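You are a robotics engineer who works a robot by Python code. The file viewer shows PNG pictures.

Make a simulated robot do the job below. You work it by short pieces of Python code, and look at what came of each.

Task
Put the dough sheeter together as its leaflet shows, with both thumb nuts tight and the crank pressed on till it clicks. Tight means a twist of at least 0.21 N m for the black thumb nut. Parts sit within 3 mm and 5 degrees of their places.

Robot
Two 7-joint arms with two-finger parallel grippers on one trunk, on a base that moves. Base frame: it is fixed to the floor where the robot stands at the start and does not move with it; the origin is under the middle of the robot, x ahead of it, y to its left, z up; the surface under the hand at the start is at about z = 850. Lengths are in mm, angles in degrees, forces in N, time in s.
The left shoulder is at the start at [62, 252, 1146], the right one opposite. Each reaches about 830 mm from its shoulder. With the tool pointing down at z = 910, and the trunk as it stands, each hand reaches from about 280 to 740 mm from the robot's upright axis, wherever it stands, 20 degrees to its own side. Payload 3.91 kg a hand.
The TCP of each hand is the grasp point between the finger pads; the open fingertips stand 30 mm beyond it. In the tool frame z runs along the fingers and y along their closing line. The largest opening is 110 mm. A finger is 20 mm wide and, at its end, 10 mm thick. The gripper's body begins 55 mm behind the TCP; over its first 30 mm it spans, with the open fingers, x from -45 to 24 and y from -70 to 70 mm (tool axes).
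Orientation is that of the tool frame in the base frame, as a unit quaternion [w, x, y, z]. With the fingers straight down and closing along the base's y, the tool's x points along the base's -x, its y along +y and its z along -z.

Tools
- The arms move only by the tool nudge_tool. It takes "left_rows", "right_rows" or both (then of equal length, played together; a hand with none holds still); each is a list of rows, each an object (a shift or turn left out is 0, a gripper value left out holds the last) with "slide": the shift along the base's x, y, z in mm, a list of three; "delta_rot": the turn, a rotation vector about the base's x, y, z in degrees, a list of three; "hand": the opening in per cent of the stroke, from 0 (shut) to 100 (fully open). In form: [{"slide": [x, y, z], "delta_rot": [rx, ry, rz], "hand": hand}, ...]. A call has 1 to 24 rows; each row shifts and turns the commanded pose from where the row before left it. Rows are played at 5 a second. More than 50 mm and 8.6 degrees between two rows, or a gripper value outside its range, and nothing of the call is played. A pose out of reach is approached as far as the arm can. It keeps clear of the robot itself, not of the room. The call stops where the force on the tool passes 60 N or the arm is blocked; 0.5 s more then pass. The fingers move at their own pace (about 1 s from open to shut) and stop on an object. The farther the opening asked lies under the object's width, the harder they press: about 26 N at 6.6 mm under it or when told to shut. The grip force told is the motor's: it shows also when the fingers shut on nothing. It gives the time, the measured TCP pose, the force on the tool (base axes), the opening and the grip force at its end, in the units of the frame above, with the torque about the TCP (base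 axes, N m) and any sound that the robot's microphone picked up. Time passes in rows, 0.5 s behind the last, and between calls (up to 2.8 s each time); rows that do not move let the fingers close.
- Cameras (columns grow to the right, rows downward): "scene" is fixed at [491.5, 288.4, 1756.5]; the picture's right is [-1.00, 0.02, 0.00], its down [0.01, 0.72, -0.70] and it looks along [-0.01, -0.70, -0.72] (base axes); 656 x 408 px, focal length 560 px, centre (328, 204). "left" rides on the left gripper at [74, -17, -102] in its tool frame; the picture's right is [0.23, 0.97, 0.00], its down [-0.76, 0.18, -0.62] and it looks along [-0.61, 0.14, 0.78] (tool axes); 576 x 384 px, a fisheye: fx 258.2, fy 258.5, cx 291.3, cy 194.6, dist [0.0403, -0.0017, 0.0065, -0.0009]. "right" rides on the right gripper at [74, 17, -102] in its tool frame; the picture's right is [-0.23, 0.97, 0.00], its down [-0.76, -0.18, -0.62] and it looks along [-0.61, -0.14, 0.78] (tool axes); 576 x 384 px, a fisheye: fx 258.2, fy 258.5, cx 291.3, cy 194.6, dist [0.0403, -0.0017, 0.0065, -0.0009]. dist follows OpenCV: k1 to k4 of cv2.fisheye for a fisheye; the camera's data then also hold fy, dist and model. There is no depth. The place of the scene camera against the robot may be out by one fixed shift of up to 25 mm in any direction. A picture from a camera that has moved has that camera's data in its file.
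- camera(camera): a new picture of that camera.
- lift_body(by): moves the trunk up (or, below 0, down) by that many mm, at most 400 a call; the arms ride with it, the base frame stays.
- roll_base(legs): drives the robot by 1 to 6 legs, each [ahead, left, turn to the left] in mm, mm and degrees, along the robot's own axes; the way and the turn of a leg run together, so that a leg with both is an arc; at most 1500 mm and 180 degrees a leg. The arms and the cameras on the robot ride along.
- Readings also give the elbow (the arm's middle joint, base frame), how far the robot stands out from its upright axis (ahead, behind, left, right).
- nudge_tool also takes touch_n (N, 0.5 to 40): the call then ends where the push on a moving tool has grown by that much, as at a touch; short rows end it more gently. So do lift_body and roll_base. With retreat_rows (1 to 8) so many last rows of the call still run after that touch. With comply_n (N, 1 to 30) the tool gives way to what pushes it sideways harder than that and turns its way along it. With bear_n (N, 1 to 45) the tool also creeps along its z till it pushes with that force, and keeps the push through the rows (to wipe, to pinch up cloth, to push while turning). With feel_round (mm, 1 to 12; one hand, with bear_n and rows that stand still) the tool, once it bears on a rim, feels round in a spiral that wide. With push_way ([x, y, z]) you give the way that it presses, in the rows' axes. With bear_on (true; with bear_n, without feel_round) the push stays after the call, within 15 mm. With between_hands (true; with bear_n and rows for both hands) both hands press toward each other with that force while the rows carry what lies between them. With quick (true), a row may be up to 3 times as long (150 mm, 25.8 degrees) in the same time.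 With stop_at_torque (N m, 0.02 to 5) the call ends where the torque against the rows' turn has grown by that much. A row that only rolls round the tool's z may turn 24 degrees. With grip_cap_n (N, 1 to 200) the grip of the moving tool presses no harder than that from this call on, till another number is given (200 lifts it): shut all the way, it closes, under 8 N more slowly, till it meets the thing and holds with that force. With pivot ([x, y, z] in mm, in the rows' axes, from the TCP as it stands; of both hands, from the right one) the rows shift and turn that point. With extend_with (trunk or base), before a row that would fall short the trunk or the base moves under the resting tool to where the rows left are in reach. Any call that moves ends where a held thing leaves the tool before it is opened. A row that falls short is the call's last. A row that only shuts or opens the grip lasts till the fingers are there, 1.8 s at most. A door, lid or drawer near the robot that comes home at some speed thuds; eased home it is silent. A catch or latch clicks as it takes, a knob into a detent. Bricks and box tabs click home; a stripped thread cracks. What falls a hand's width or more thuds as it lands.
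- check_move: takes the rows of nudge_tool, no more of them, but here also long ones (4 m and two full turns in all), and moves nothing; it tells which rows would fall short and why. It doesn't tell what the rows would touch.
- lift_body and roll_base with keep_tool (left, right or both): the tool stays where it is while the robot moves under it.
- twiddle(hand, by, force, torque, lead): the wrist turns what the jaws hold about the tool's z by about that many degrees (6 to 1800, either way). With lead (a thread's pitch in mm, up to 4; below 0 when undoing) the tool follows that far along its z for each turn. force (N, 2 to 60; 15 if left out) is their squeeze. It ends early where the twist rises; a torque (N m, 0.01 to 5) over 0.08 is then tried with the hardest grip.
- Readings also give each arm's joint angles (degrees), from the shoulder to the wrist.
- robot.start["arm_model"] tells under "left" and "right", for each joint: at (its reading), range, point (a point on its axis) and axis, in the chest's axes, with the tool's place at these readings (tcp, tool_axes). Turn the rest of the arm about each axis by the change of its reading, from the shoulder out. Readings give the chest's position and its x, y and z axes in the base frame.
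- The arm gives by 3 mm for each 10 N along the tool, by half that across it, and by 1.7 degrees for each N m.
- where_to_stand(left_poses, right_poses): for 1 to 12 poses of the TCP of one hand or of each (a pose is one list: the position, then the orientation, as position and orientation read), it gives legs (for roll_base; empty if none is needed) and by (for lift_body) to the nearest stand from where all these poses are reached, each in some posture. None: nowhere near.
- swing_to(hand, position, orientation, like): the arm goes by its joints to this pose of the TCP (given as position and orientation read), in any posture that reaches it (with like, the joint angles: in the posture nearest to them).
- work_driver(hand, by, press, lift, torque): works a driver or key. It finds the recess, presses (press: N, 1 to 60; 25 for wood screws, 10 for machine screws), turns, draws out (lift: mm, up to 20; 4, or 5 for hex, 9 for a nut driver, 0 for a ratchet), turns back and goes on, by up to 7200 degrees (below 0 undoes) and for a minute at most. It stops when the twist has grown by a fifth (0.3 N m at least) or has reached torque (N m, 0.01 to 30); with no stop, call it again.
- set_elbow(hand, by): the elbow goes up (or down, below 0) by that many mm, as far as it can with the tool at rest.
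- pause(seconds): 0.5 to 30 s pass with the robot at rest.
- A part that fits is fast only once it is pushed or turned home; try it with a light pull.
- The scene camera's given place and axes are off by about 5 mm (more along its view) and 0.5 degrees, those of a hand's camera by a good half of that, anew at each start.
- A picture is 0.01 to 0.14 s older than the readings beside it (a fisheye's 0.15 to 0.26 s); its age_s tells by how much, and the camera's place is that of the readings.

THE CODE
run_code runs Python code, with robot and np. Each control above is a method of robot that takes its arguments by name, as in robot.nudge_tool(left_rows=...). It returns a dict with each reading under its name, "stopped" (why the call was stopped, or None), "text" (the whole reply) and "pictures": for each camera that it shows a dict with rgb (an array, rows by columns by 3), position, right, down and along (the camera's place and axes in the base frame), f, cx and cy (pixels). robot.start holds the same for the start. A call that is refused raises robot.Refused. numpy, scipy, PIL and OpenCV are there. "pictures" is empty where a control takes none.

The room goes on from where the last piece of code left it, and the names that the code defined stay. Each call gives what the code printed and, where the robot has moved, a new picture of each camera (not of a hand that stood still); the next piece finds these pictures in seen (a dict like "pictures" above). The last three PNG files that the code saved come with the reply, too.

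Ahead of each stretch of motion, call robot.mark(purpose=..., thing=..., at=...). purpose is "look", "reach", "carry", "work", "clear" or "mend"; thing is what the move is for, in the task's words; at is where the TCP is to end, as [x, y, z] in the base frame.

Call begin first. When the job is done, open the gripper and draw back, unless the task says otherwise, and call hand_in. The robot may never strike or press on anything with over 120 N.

Request:
begin()

```text
The code runs in /workdir/runs/start0.
t: 0.0
left_position: [430.7, -22.3, 1218.9]
left_orientation: [0.0, 0.0, 1.0, 0.0]
left_wrist_force: [-0.2, 0.2, -0.2]
left_ft_torque: [-0.01, 0.0, 0.0]
left_gripper_width: 110.1
left_gripper_force: 0.1
left_joint angles: [144.1, 6.3, -80.0, 79.7, -63.7, 106.5, -100.2]
left_elbow: [352.4, 260.2, 1310.5]
right_position: [292.5, -317.3, 1252.4]
right_orientation: [0.0, 0.001, 1.0, 0.0]
right_wrist_force: [-0.3, 0.0, -0.3]
right_ft_torque: [0.03, 0.0, -0.02]
right_gripper_width: 110.1
right_gripper_force: 0.1
right_joint angles: [28.1, 123.8, 39.8, 118.0, -39.1, 103.5, -133.5]
right_elbow: [78.8, -518.9, 1349.5]
trunk travel left (down, up): [-409.0, 106.0]
robot x, y, heading: [-0.9, -1.9, -0.1]
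stands out: [477.0, 287.0, 326.0, 598.0]
chest position: [42.9, -0.2, 1153.5]
chest axes: [[0.8995, 0.0, -0.437], [0.0, 1.0, 0.0], [0.437, 0.0, 0.8995]]
at 0 s; pictures: scene, right, left
```

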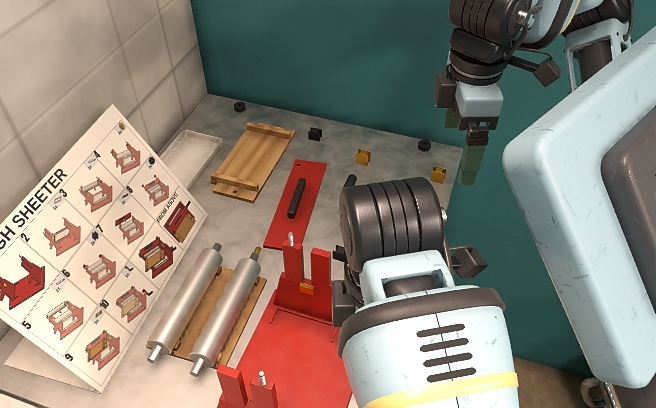

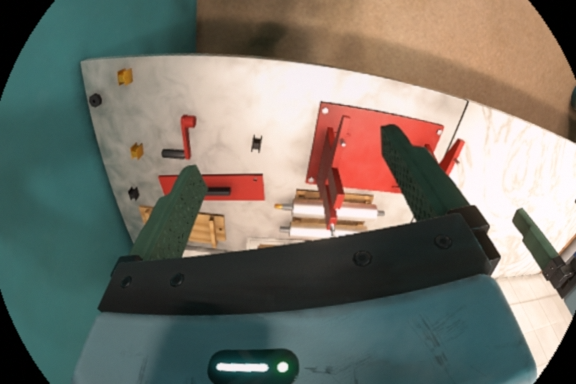

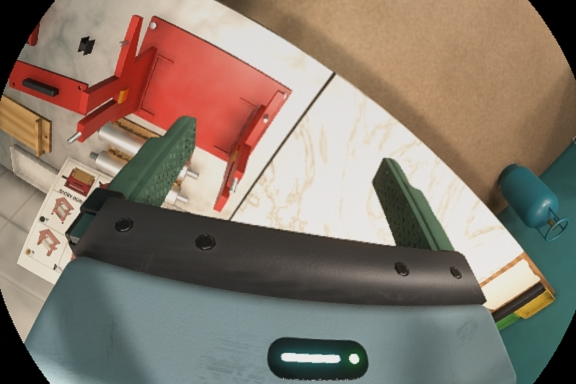

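```python
from PIL import Image
import cv2, json
print(robot.start.keys())
print(robot.start['text'])
for k,p in robot.start['pictures'].items():
    print(k,{a:(b if a!='rgb' else b.shape) for a,b in p.items()})
print(robot.start['arm_model'])
def save(p,name,box=None,s=3):
    im=Image.fromarray(p['rgb'] if isinstance(p,dict) else p)
    if box: im=im.crop(box)
    im=im.resize((int(im.width*s),int(im.height*s)),Image.LANCZOS)
    im.save(name)
P0=robot.start['pictures']
save(P0['scene'],'a.png',(0,90,220,400),5)
save(P0['scene'],'b.png',(130,80,480,408),4)
```

```text
dict_keys(['stopped', 'text', 't', 'left_position', 'left_orientation', 'left_wrist_force', 'left_ft_torque', 'left_gripper_width', 'left_gripper_force', 'left_joint angles', 'left_elbow', 'right_position', 'right_orientation', 'right_wrist_force', 'right_ft_torque', 'right_gripper_width', 'right_gripper_force', 'right_joint angles', 'right_elbow', 'trunk travel left (down, up)', 'robot x, y, heading', 'stands out', 'chest position', 'chest axes', 'pictures', 'arm_model'])
t: 0.0
left_position: [430.7, -22.3, 1218.9]
left_orientation: [0.0, 0.0, 1.0, 0.0]
left_wrist_force: [-0.2, 0.2, -0.2]
left_ft_torque: [-0.01, 0.0, 0.0]
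left_gripper_width: 110.1
left_gripper_force: 0.1
left_joint angles: [144.1, 6.3, -80.0, 79.7, -63.7, 106.5, -100.2]
left_elbow: [352.4, 260.2, 1310.5]
right_position: [292.5, -317.3, 1252.4]
right_orientation: [0.0, 0.001, 1.0, 0.0]
right_wrist_force: [-0.3, 0.0, -0.3]
right_ft_torque: [0.03, 0.0, -0.02]
right_gripper_width: 110.1
right_gripper_force: 0.1
right_joint angles: [28.1, 123.8, 39.8, 118.0, -39.1, 103.5, -133.5]
right_elbow: [78.8, -518.9, 1349.5]
trunk travel left (down, up): [-409.0, 106.0]
robot x, y, heading: [-0.9, -1.9, -0.1]
stands out: [477.0, 287.0, 326.0, 598.0]
chest position: [42.9, -0.2, 1153.5]
chest axes: [[0.8995, 0.0, -0.437], [0.0, 1.0, 0.0], [0.437, 0.0, 0.8995]]
scene {'position': array([ 491.5,  288.4, 1756.5]), 'right': array([-0.9998,  0.0185,  0.    ]), 'down': array([ 0.0132,  0.716 , -0.698 ]), 'along': array([-0.0129, -0.6979, -0.7161]), 'f': 560.5, 'cx': 328.0, 'cy': 204.0, 'age_s': 0.043, 'rgb': (408, 656, 3)}
right {'position': array([ 219.1, -302.7, 1355.7]), 'right': array([ 0.2267,  0.974 , -0.0011]), 'down': array([ 0.7619, -0.1766,  0.6232]), 'along': array([ 0.6067, -0.1421, -0.7821]), 'f': 258.2, 'cx': 291.3, 'cy': 194.6, 'fy': 258.5, 'dist': array([ 0.0403, -0.0017,  0.0065, -0.0009]), 'model': 'fisheye', 'age_s': 0.183, 'rgb': (384, 576, 3)}
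left {'position': array([ 358.3,  -39.3, 1322.2]), 'right': array([-2.267e-01,  9.740e-01, -1.000e-04]), 'down': array([0.7624, 0.1775, 0.6223]), 'along': array([ 0.6061,  0.141 , -0.7828]), 'f': 258.2, 'cx': 291.3, 'cy': 194.6, 'fy': 258.5, 'dist': array([ 0.0403, -0.0017,  0.0065, -0.0009]), 'model': 'fisheye', 'age_s': 0.175, 'rgb': (384, 576, 3)}
{'left': {'at': [144.11, 6.31, -79.99, 79.67, -63.69, 106.52, -100.2], 'range': [[-66.0, 170.0], [-23.0, 147.0], [-147.0, 147.0], [2.0, 144.0], [-164.0, 164.0], [-115.0, 115.0], [-172.0, 172.0]], 'point': [[20.0, 182.0, 0.0], [20.0, 252.0, 0.0], [78.2, 263.0, 80.4], [211.6, 259.2, 273.7], [232.0, 175.0, 328.9], [238.0, -22.0, 398.1], [262.0, -22.1, 348.6]], 'axis': [[0.0, -1.0, 0.0], [-0.8101, 0.0, 0.5863], [-0.5827, -0.1099, -0.8052], [0.809, -0.1727, -0.5619], [-0.0285, 0.9432, -0.3309], [0.8849, 0.1777, 0.4305], [-0.4376, 0.0008, 0.8992]], 'slides': [False, False, False, False, False, False, False], 'tcp': [321.1, -22.2, 227.2], 'tool_axes': [[-0.8992, -0.0007, -0.4376], [-0.0003, 1.0, -0.001], [0.4376, -0.0008, -0.8992]]}, 'right': {'at': [28.13, 123.81, 39.83, 118.01, -39.06, 103.55, -133.5], 'range': [[-66.0, 170.0], [-23.0, 147.0], [-147.0, 147.0], [2.0, 144.0], [-164.0, 164.0], [-115.0, 115.0], [-172.0, 172.0]], 'point': [[20.0, -182.0, 0.0], [20.0, -252.0, 0.0], [-6.2, -335.0, 49.0], [-54.5, -517.8, 188.2], [-6.3, -465.5, 262.5], [98.1, -318.3, 367.7], [122.1, -318.3, 318.2]], 'axis': [[0.0, -1.0, 0.0], [-0.8819, 0.0, -0.4714], [-0.2623, -0.8309, 0.4907], [-0.8657, 0.4273, 0.2609], [0.4996, 0.7048, 0.5036], [-0.6524, 0.6886, -0.3165], [0.4369, 0.0006, -0.8995]], 'slides': [False, False, False, False, False, False, False], 'tcp': [181.1, -318.2, 196.8], 'tool_axes': [[-0.8995, 0.0003, -0.4369], [0.0, 1.0, 0.0007], [0.4369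, 0.0006, -0.8995]]}}
at 0 s; pictures: a.png, b.png
```

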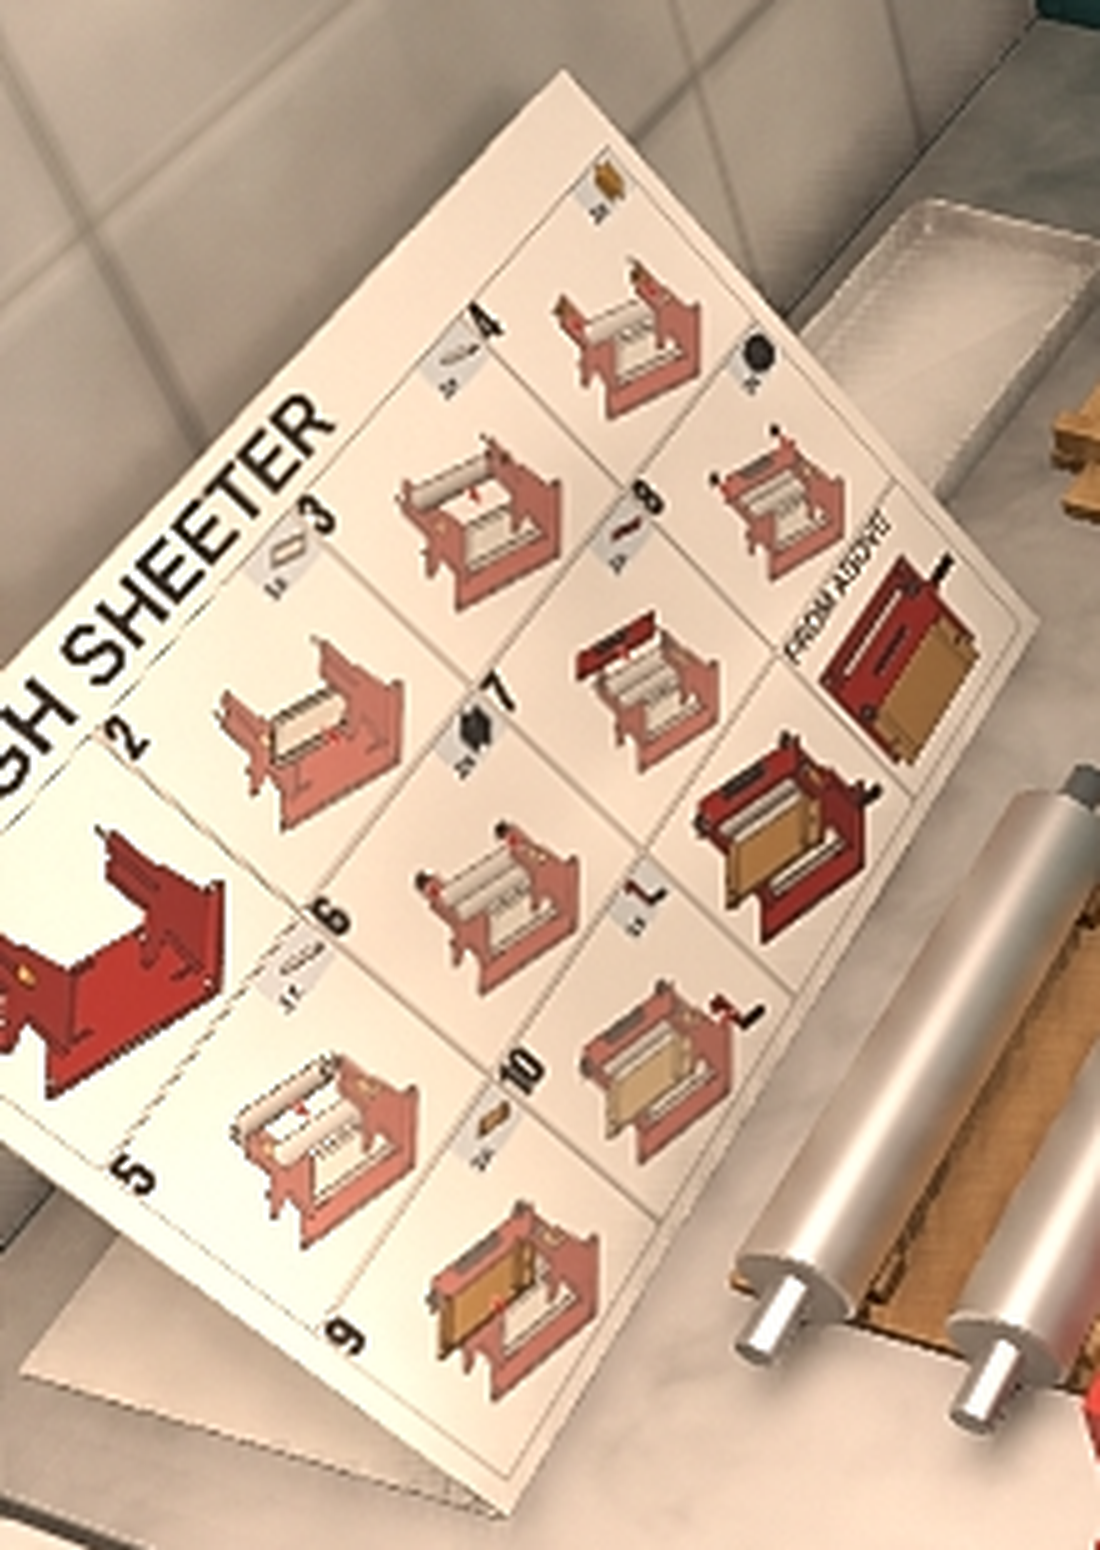

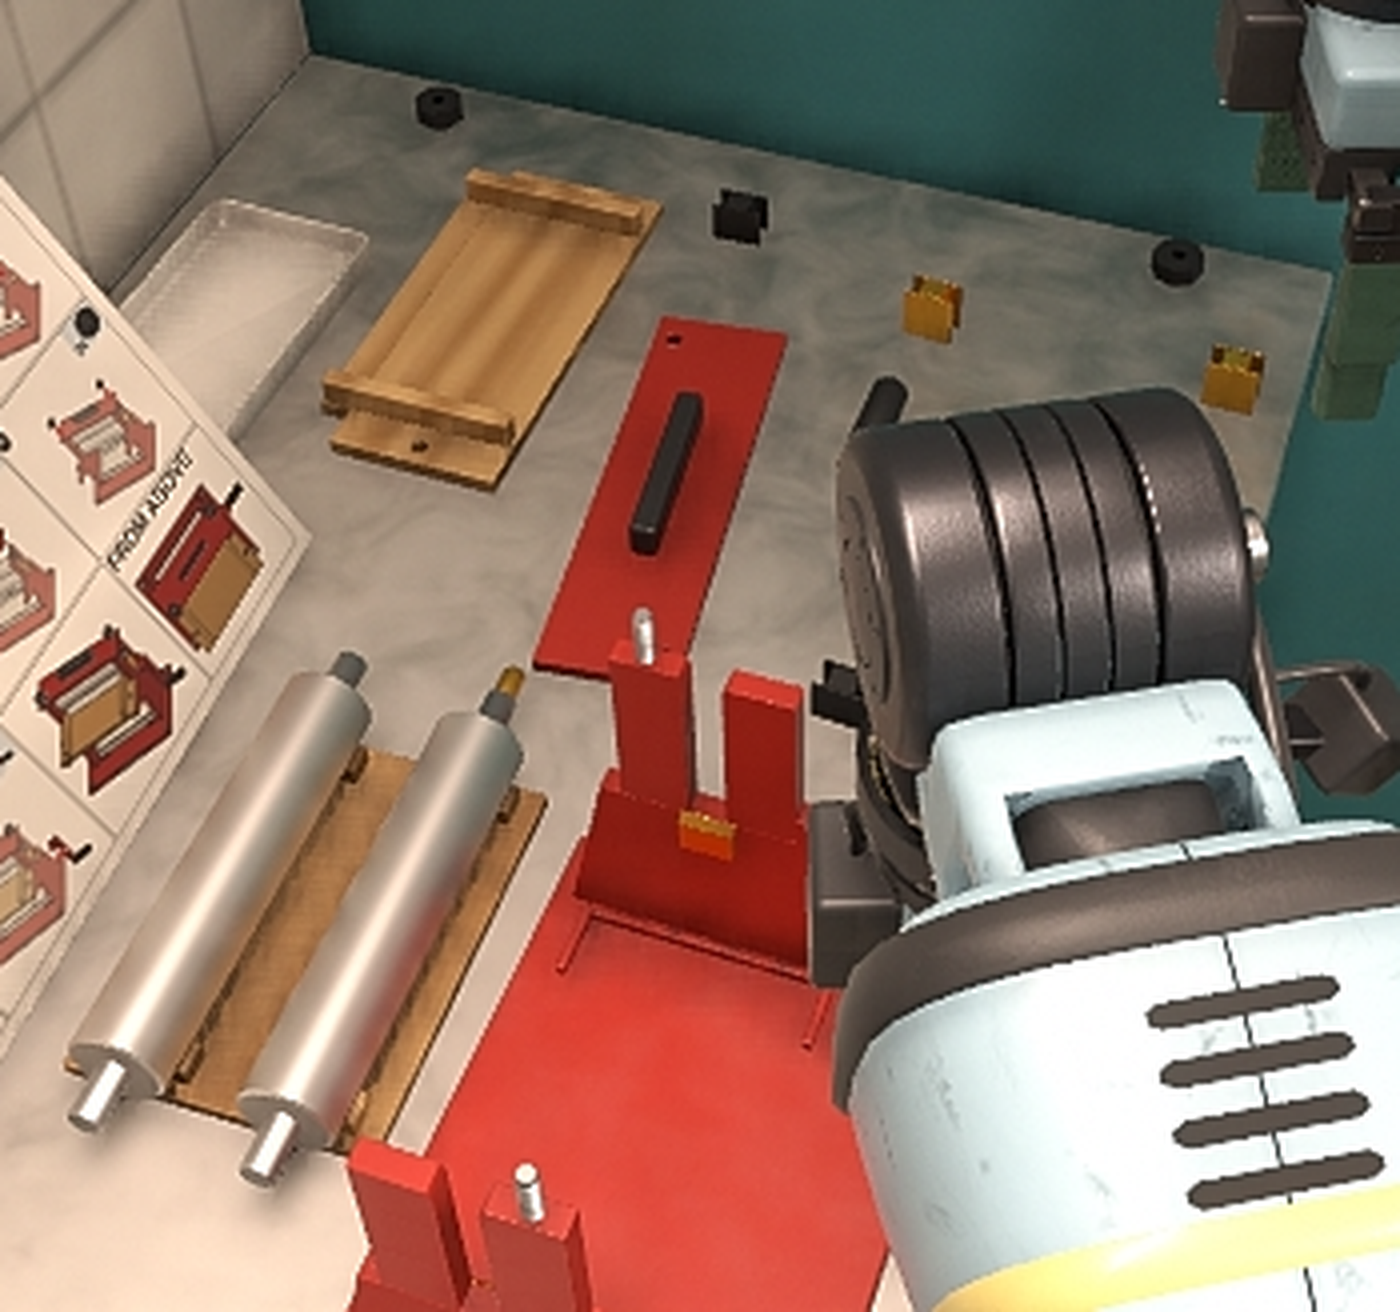

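```python
from scipy.spatial.transform import Rotation as Rot
def ray(p,u,v):
    if p.get('model')=='fisheye':
        K=np.array([[p['f'],0,p['cx']],[0,p['fy'],p['cy']],[0,0,1]])
        xd=(u-p['cx'])/p['f']; yd=(v-p['cy'])/p['fy']
        rd=np.hypot(xd,yd); th=rd; k=p['dist']
        for _ in range(20):
            f=th*(1+k[0]*th**2+k[1]*th**4+k[2]*th**6+k[3]*th**8)-rd
            df=1+3*k[0]*th**2+5*k[1]*th**4+7*k[2]*th**6+9*k[3]*th**8
            th-=f/df
        s=np.sin(th)/max(rd,1e-9)
        d=xd*s*p['right']+yd*s*p['down']+np.cos(th)*p['along']
    else:
        d=(u-p['cx'])/p['f']*p['right']+(v-p['cy'])/p['f']*p['down']+p['along']
    return d/np.linalg.norm(d)
def onz(p,u,v,z):
    d=ray(p,u,v); o=p['position']; return o+d*(z-o[2])/d[2]
def proj(p,X):
    X=np.asarray(X,float); d=X-p['position']
    x=d@p['right']; y=d@p['down']; z=d@p['along']
    if p.get('model')=='fisheye':
        r=np.hypot(x,y); th=np.arctan2(r,z); k=p['dist']
        td=th*(1+k[0]*th**2+k[1]*th**4+k[2]*th**6+k[3]*th**8)
        s=td/np.maximum(r,1e-9)
        return np.stack([p['cx']+p['f']*x*s,p['cy']+p['fy']*y*s],-1)
    return np.stack([p['cx']+p['f']*x/z,p['cy']+p['f']*y/z],-1)
def tri(obs):
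    A=np.zeros((3,3));b=np.zeros(3)
    for p,u,v in obs:
        d=ray(p,u,v);M=np.eye(3)-np.outer(d,d);A+=M;b+=M@p['position']
    X=np.linalg.solve(A,b)
    return X.round(1),[round(float(np.linalg.norm(np.cross(X-p['position'],ray(p,u,v)))),1) for p,u,v in obs]
def planeview(p,o,ex,ey,W,H,s):
    # picture: columns along ex, rows along ey, s px per mm
    a=(np.arange(int(W*s))+.5)/s; b=(np.arange(int(H*s))+.5)/s
    A,B=np.meshgrid(a,b)
    X=np.asarray(o,float)+A[...,None]*np.asarray(ex,float)+B[...,None]*np.asarray(ey,float)
    uv=proj(p,X).astype(np.float32)
    return cv2.remap(p['rgb'],uv[...,0],uv[...,1],cv2.INTER_CUBIC)
src=np.float32([[112.5,104],[207.5,214],[101.5,393],[-32,290]])
# leaflet: corner guess
dst=np.float32([[1500,0],[1500,1100],[0,1100],[0,0]])
src=np.float32([[112.5,104],[207.5,214],[101.5,393],[21,323.5]])
dst=np.float32([[1500,0],[1500,1100],[0,1100],[25,470]])
H=cv2.getPerspectiveTransform(src,dst)
Image.fromarray(cv2.warpPerspective(P0['scene']['rgb'],H,(1500,1100),flags=cv2.INTER_CUBIC)).save('a.png')
save(P0['right'],'b.png',(60,40,480,270),3.5)
save(P0['left'],'c.png',(0,0,340,300),4)
```

```text
at 0 s; pictures: a.png, b.png, c.png
```

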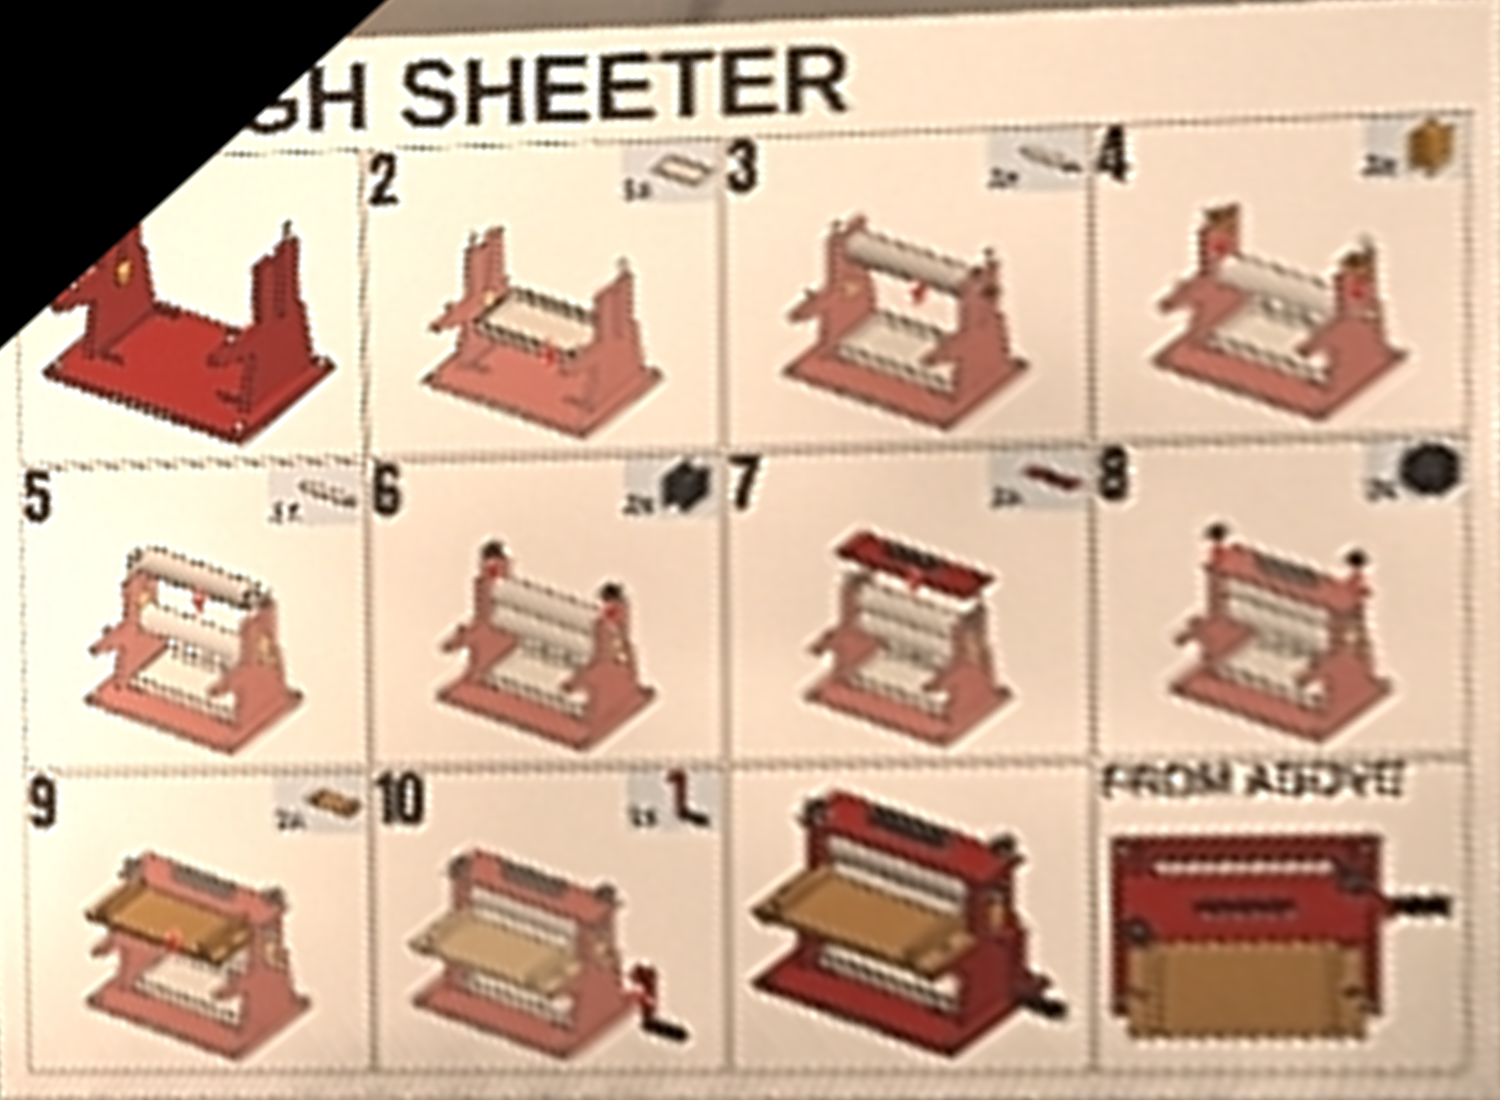

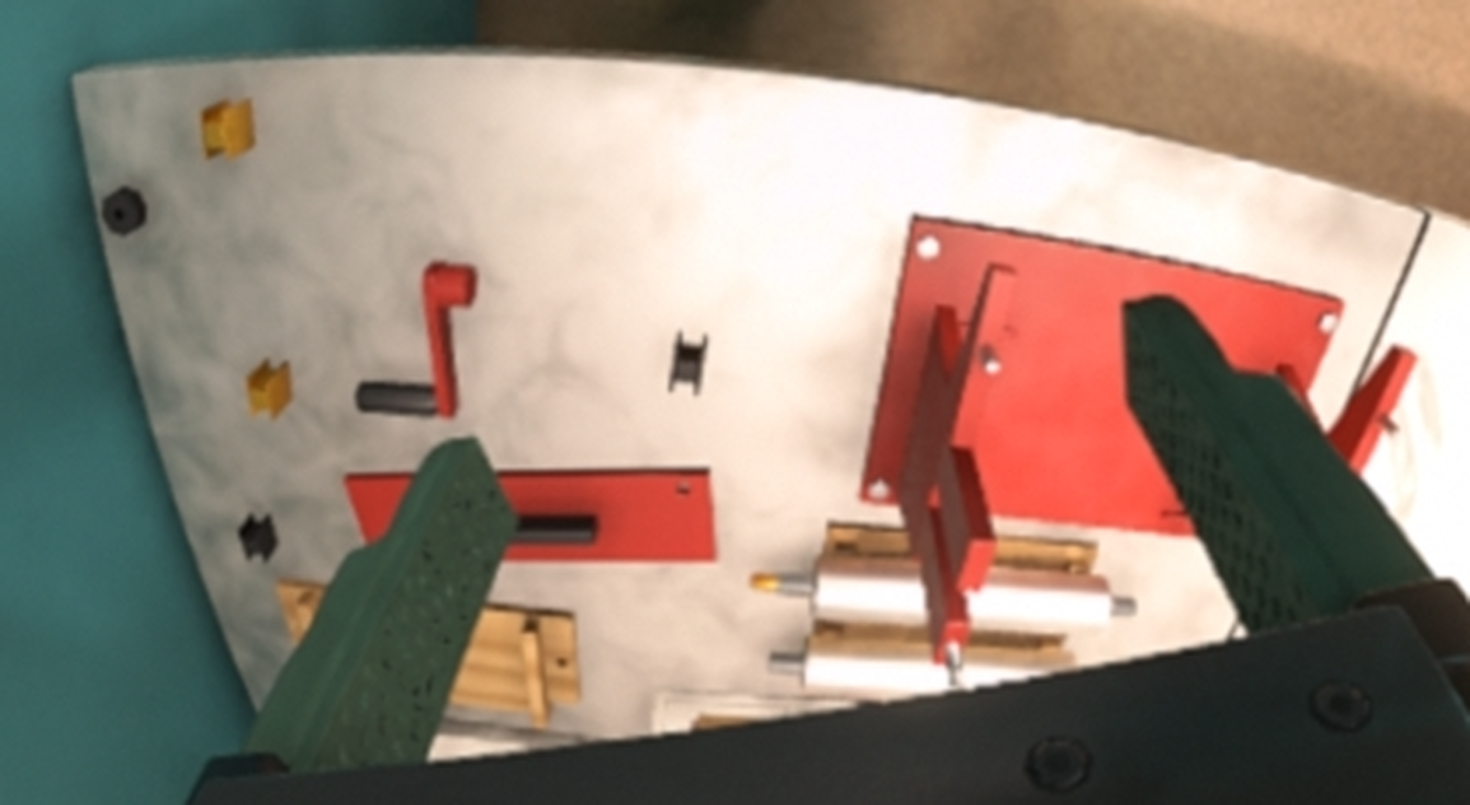

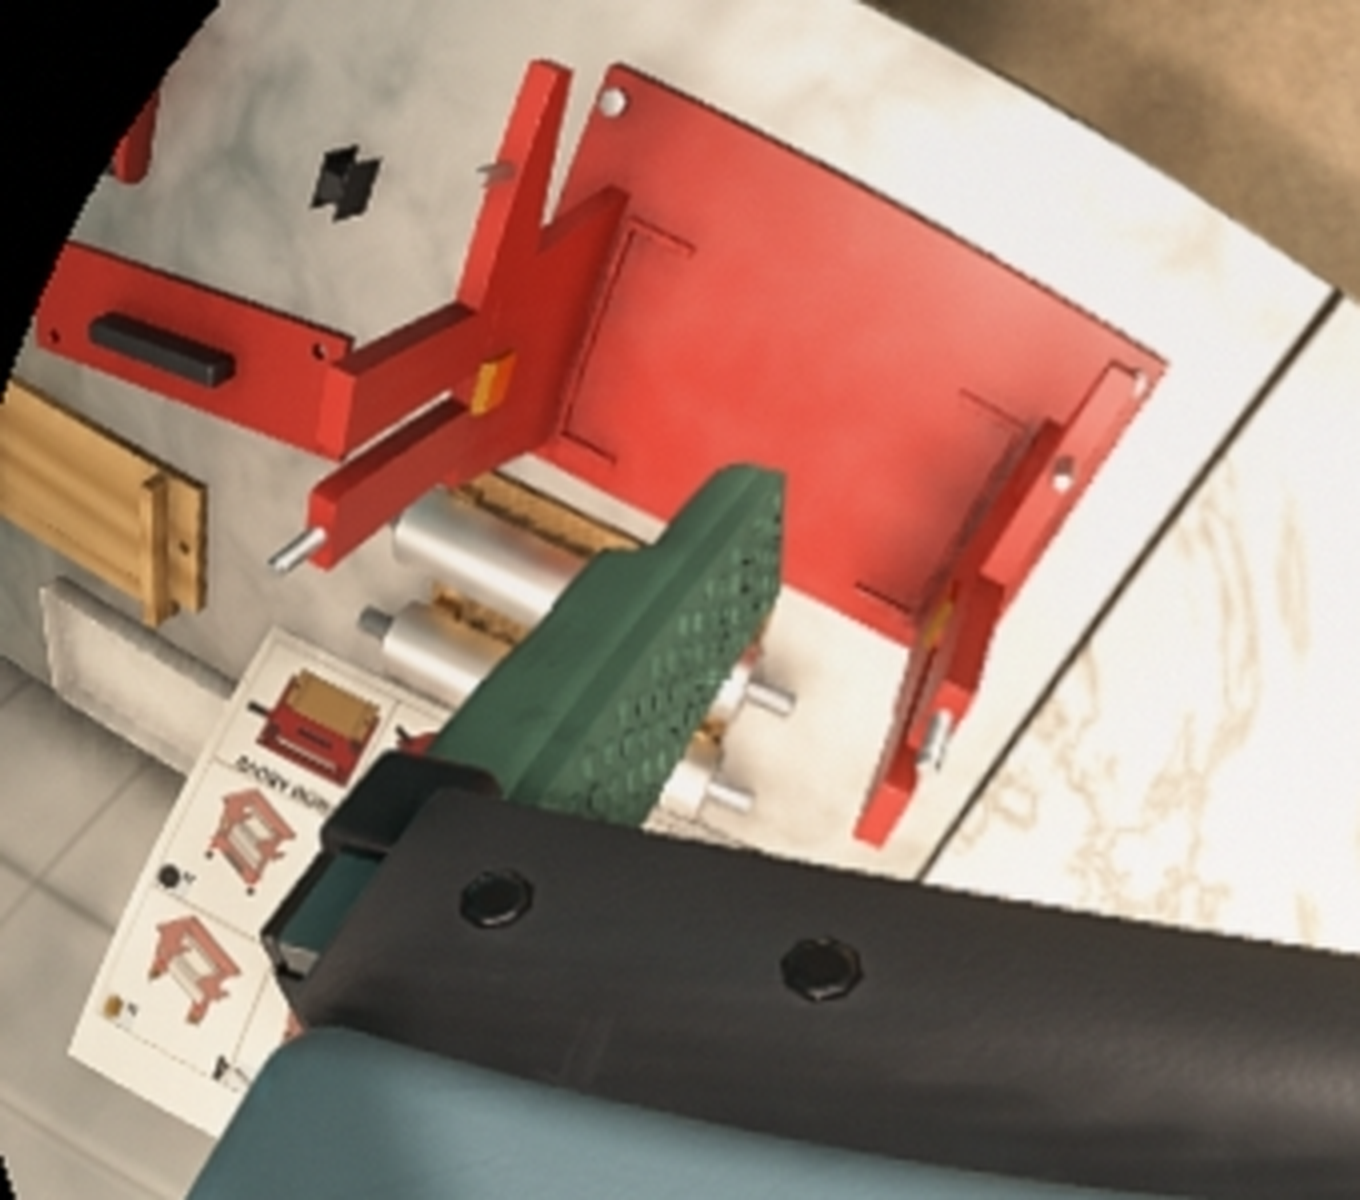

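```python
S,R_,L_=P0['scene'],P0['right'],P0['left']
def s_(x,y): return (S,130+x/4-.5+.125,80+y/4-.5+.125)
def r_(x,y): return (R_,60+x/3.5-.36,40+y/3.5-.36)
def l_(x,y): return (L_,x/4-.375,y/4-.375)
pts={
'bolt near right':[r_(927,245),l_(612,100)],
'bolt near left':[r_(1327,321),l_(1139,379)],
'corner near right':[r_(914,216),l_(614,64)],
'corner near left':[r_(1342,300),l_(1166,362)],
'stud right top':[r_(953,680),l_(277,565),s_(642,613)],
'stud left top':[l_(928,760),s_(526,1172)],
'black blk near':[r_(688,362),l_(346,183),s_(840,690)],
'pin right top':[r_(991,366),l_(482,176)],
'pin left top':[r_(1396,428),l_(1062,481)],
'nut near':[r_(122,213),s_(1178,256)],
'brass1':[r_(228,128),s_(1233,378)],
'brass2':[r_(268,388),s_(932,308)],
'black far':[r_(257,536),s_(741,215)],
'brass tip':[r_(752,582),s_(514,670)],
'roller1 left end':[r_(1135,605),s_(257,1175),l_(793,704)],
'roller2 right end':[r_(770,660),s_(352,660),l_(363,619)],
'roller2 left end':[s_(85,1117),l_(751,802)],
'plate hole L':[r_(683,487),l_(319,351)],
'plate hole R':[s_(674,340),l_(54,335)],
'wood hole L':[s_(419,446),l_(184,547),r_(562,661)],
}
for k,v in pts.items(): print(k,*tri(v))
ims=[planeview(p,[950,200,850],[0,-1,0],[-1,0,0],1000,800,1.3) for p in (S,R_,L_)]
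for im,n in zip(ims,'abc'):
    im=im.copy()
    for x in range(200,951,100):
        cv2.line(im,(0,int((950-x)*1.3)),(15,int((950-x)*1.3)),(0,0,255),1);cv2.putText(im,str(x),(18,int((950-x)*1.3)),0,.5,(0,0,255))
    for y in range(-800,201,100):
        cv2.line(im,(int((200-y)*1.3),0),(int((200-y)*1.3),15),(0,0,255),1);cv2.putText(im,str(y),(int((200-y)*1.3),28),0,.5,(0,0,255))
    Image.fromarray(im).save(n+'.png')
```

```text
bolt near right [ 403.1 -277.9  864. ] [2.4, 2.4]
bolt near left [497.9 -22.4 857.8] [4.0, 4.0]
corner near right [ 387.3 -281.9  856.5] [2.2, 2.2]
corner near left [486.4 -11.5 856.1] [2.6, 2.6]
stud right top [ 538.3 -311.4 1068.2] [2.8, 4.6, 6.0]
stud left top [ 572.6  -72.  1061.3] [3.4, 3.4]
black blk near [ 449.1 -436.6  861.2] [2.7, 6.4, 8.5]
pin right top [ 419.6 -264.3  987.4] [2.9, 2.9]
pin left top [499.9 -44.4 985.1] [1.2, 1.2]
nut near [ 237.3 -750.7  886.7] [6.3, 6.3]
brass1 [ 221.1 -642.9  888.9] [4.5, 4.5]
brass2 [ 387.3 -724.   870.7] [6.1, 6.1]
black far [ 502.3 -821.8  863.2] [7.2, 7.2]
brass tip [ 617.1 -440.5  880.8] [4.5, 4.5]
roller1 left end [ 705.6 -169.5  874.9] [2.9, 5.8, 4.9]
roller2 right end [ 699.  -450.9  875.3] [4.5, 7.0, 4.1]
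roller2 left end [ 790.3 -202.9  864.3] [4.8, 4.8]
plate hole L [ 538.1 -466.1  856.3] [1.9, 1.9]
plate hole R [ 548.5 -766.3  814.7] [2.4, 2.4]
wood hole L [ 684.7 -626.2  853.7] [8.4, 5.8, 5.0]
at 0 s; pictures: a.png, b.png, c.png
```

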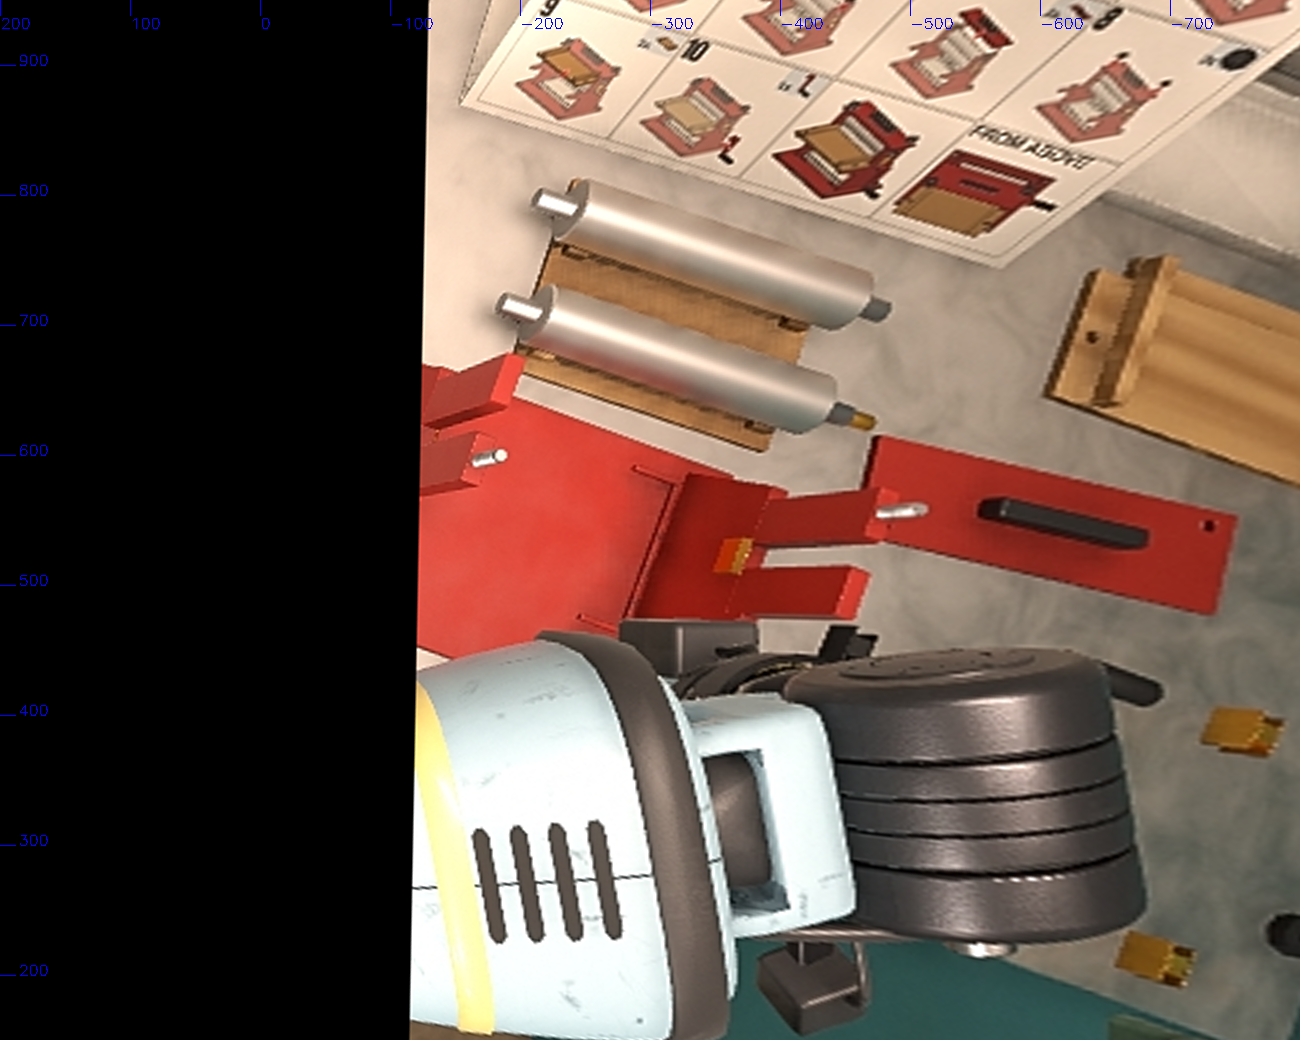

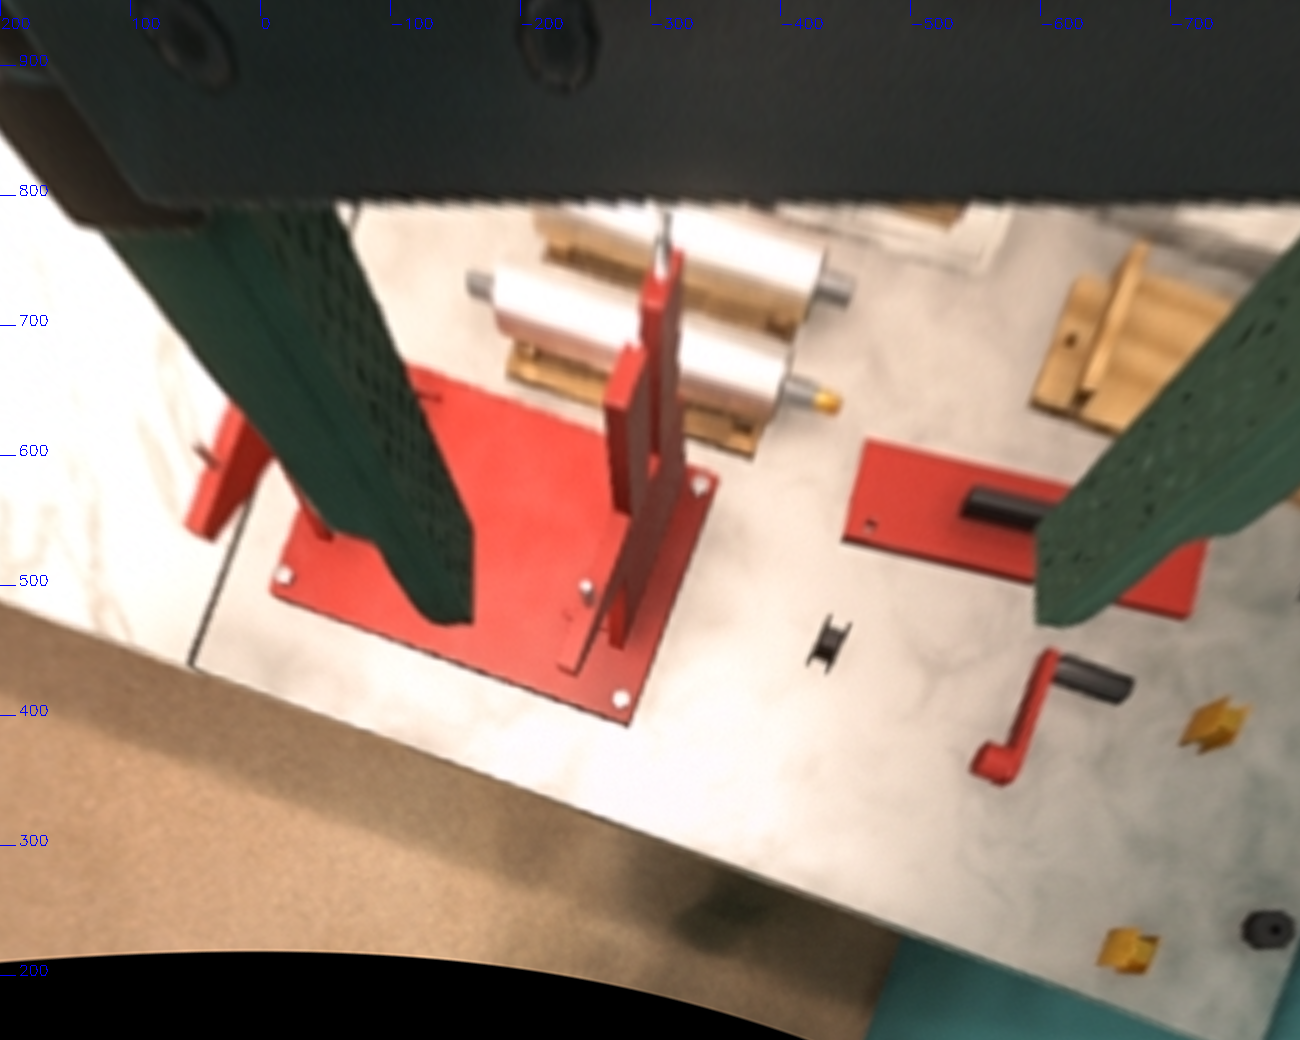

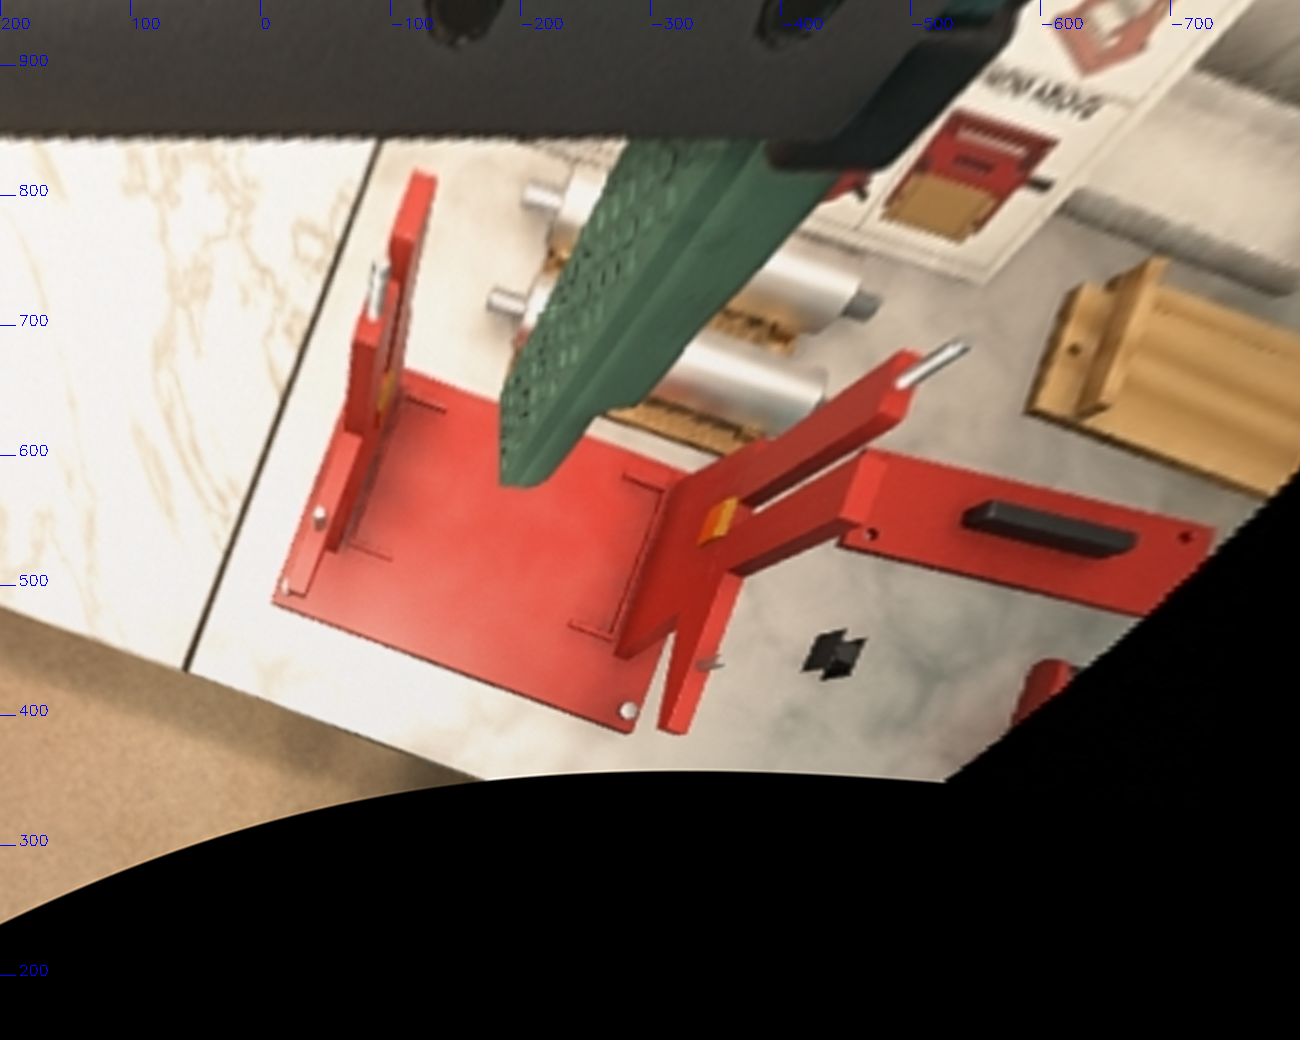

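```python
A0=np.radians(-20)
U=np.array([np.cos(A0),np.sin(A0),0]);V=np.array([-np.sin(A0),np.cos(A0),0]);Z=np.array([0,0,1.])
TB=np.stack([U,V,Z],1)
def toT(X): return (np.asarray(X,float)@TB)
def toB(x): return TB@np.asarray(x,float)
np.set_printoptions(precision=2,suppress=True,linewidth=150)
for n,o,z in [('back right corner',s_(308,54),850),('front right',s_(1330,274),850),('front right R',r_(73,74),850),('edge R',r_(1428,210),850),('edge R2',r_(700,60),850),('wall floor',r_(476,40),0),('wall floor2',(R_,196,2),0),
 ('far nut',s_(439,98),866),('near nut',s_(1178,254),866),('near nut R',r_(119,214),866),('black far',s_(741,215),862),('black far R',r_(257,536),862),('brass2',r_(268,388),862),('brass1',r_(228,128),862),('black near',r_(688,362),862),
 ('tray c1',s_(222,198),868),('tray c2',s_(370,232),868),('tray c2 L',l_(42,588),868),('tray c1 L',l_(52,690),868),('tray c2 bot L',l_(62,577),850),
 ('leaf br',(S,207.5,214),850),('leaf bl',(S,101.5,393),850),('leaf br L',l_(274,626),850),('stand back',(S,4,364.5),850),
 ('wood fl',s_(495,487),856),('wood fr',s_(663,202),856),('wood bl',s_(331,444),856),('crank hub',r_(452,284),862),('crank grip end',r_(360,397),860),('crank elbow',r_(447,400),860)]:
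    print(n,toT(onz(*o,z)))
for k,v in pts.items(): print(k,toT(tri(v)[0]))
print('leaf tr',toT(tri([(S,112.5,104),l_(68,1054)])[0]))
def Rtool(yaw=0,tilt=None):
    # fingers down; yaw about z in bench axes (0: closing along v, camera toward the robot)
    R=Rot.from_euler('z',-20+yaw,degrees=True)*Rot.from_quat([0,1,0,0])
    if tilt is not None: R=Rot.from_rotvec(toB(tilt),degrees=True)*R
    return R
def q_(R):
    x,y,z,w=R.as_quat(); return [w,x,y,z]
def R_q(q): return Rot.from_quat([q[1],q[2],q[3],q[0]])
for yaw in (0,90,-90):
    print(robot.where_to_stand(right_poses=[list(toB([960,-410,890]))+q_(Rtool(yaw))])['text'])
save(S,'a.png',(150,85,310,215),9)
save(S,'b.png',(295,110,465,200),9)
save(S,'c.png',(205,220,345,408),7)
```

```text
back right corner [1111.88 -696.2   850.  ]
front right [ 396.05 -690.18  850.  ]
front right R [ 389.86 -671.12  850.  ]
edge R [390.76 199.21 850.  ]
edge R2 [ 389.09 -260.23  850.  ]
wall floor [ 507.99 -681.18    0.  ]
wall floor2 [ 254.7  -682.74   -0.  ]
far nut [ 991.61 -658.88  866.  ]
near nut [ 487.85 -658.84  866.  ]
near nut R [ 481.95 -639.33  866.  ]
black far [ 759.12 -611.78  862.  ]
black far R [ 746.07 -593.6   862.  ]
brass2 [ 610.84 -548.39  862.  ]
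brass1 [ 429.94 -544.02  862.  ]
black near [ 569.14 -254.34  862.  ]
tray c1 [1074.65 -513.75  868.  ]
tray c2 [ 970.24 -513.47  868.  ]
tray c2 L [ 948.11 -494.12  868.  ]
tray c1 L [1055.94 -500.94  868.  ]
tray c2 bot L [ 947.5  -490.16  850.  ]
leaf br [ 892.98 -280.51  850.  ]
leaf bl [868.55 152.65 850.  ]
leaf br L [ 877.36 -272.43  850.  ]
stand back [1062.66  163.34  850.  ]
wood fl [ 809.9  -344.35  856.  ]
wood fr [ 813.79 -615.06  856.  ]
wood bl [ 913.27 -345.5   856.  ]
crank hub [ 528.3  -401.95  862.  ]
crank grip end [ 614.54 -477.66  860.  ]
crank elbow [ 612.07 -413.75  860.  ]
bolt near right [ 473.84 -123.27  864.  ]
bolt near left [475.53 149.24 857.8 ]
corner near right [ 460.36 -132.43  856.5 ]
corner near left [461.   155.55 856.1 ]
stud right top [ 612.34 -108.51 1068.2 ]
stud left top [ 562.69  128.18 1061.3 ]
black blk near [ 571.34 -256.67  861.2 ]
pin right top [ 484.69 -104.85  987.4 ]
pin left top [484.94 129.25 985.1 ]
nut near [ 479.74 -624.27  886.7 ]
brass1 [ 427.65 -528.51  888.9 ]
brass2 [ 611.57 -547.87  870.7 ]
black far [ 753.08 -600.44  863.2 ]
brass tip [ 730.54 -202.87  880.8 ]
roller1 left end [721.02  82.05 874.9 ]
roller2 right end [ 811.06 -184.64  875.3 ]
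roller2 left end [812.03  79.63 864.3 ]
plate hole L [ 665.06 -253.95  856.3 ]
plate hole R [ 777.51 -532.49  814.7 ]
wood hole L [ 857.58 -354.25  853.7 ]
leaf tr [1057.21 -280.85 1106.1 ]
legs: [[225.0, -225.0, 0.0]]
by: 0.0
legs: [[225.0, -225.0, 0.0]]
by: 0.0
legs: [[225.0, -225.0, 0.0]]
by: 0.0
at 0 s; pictures: scene, a.png, b.png, c.png
```

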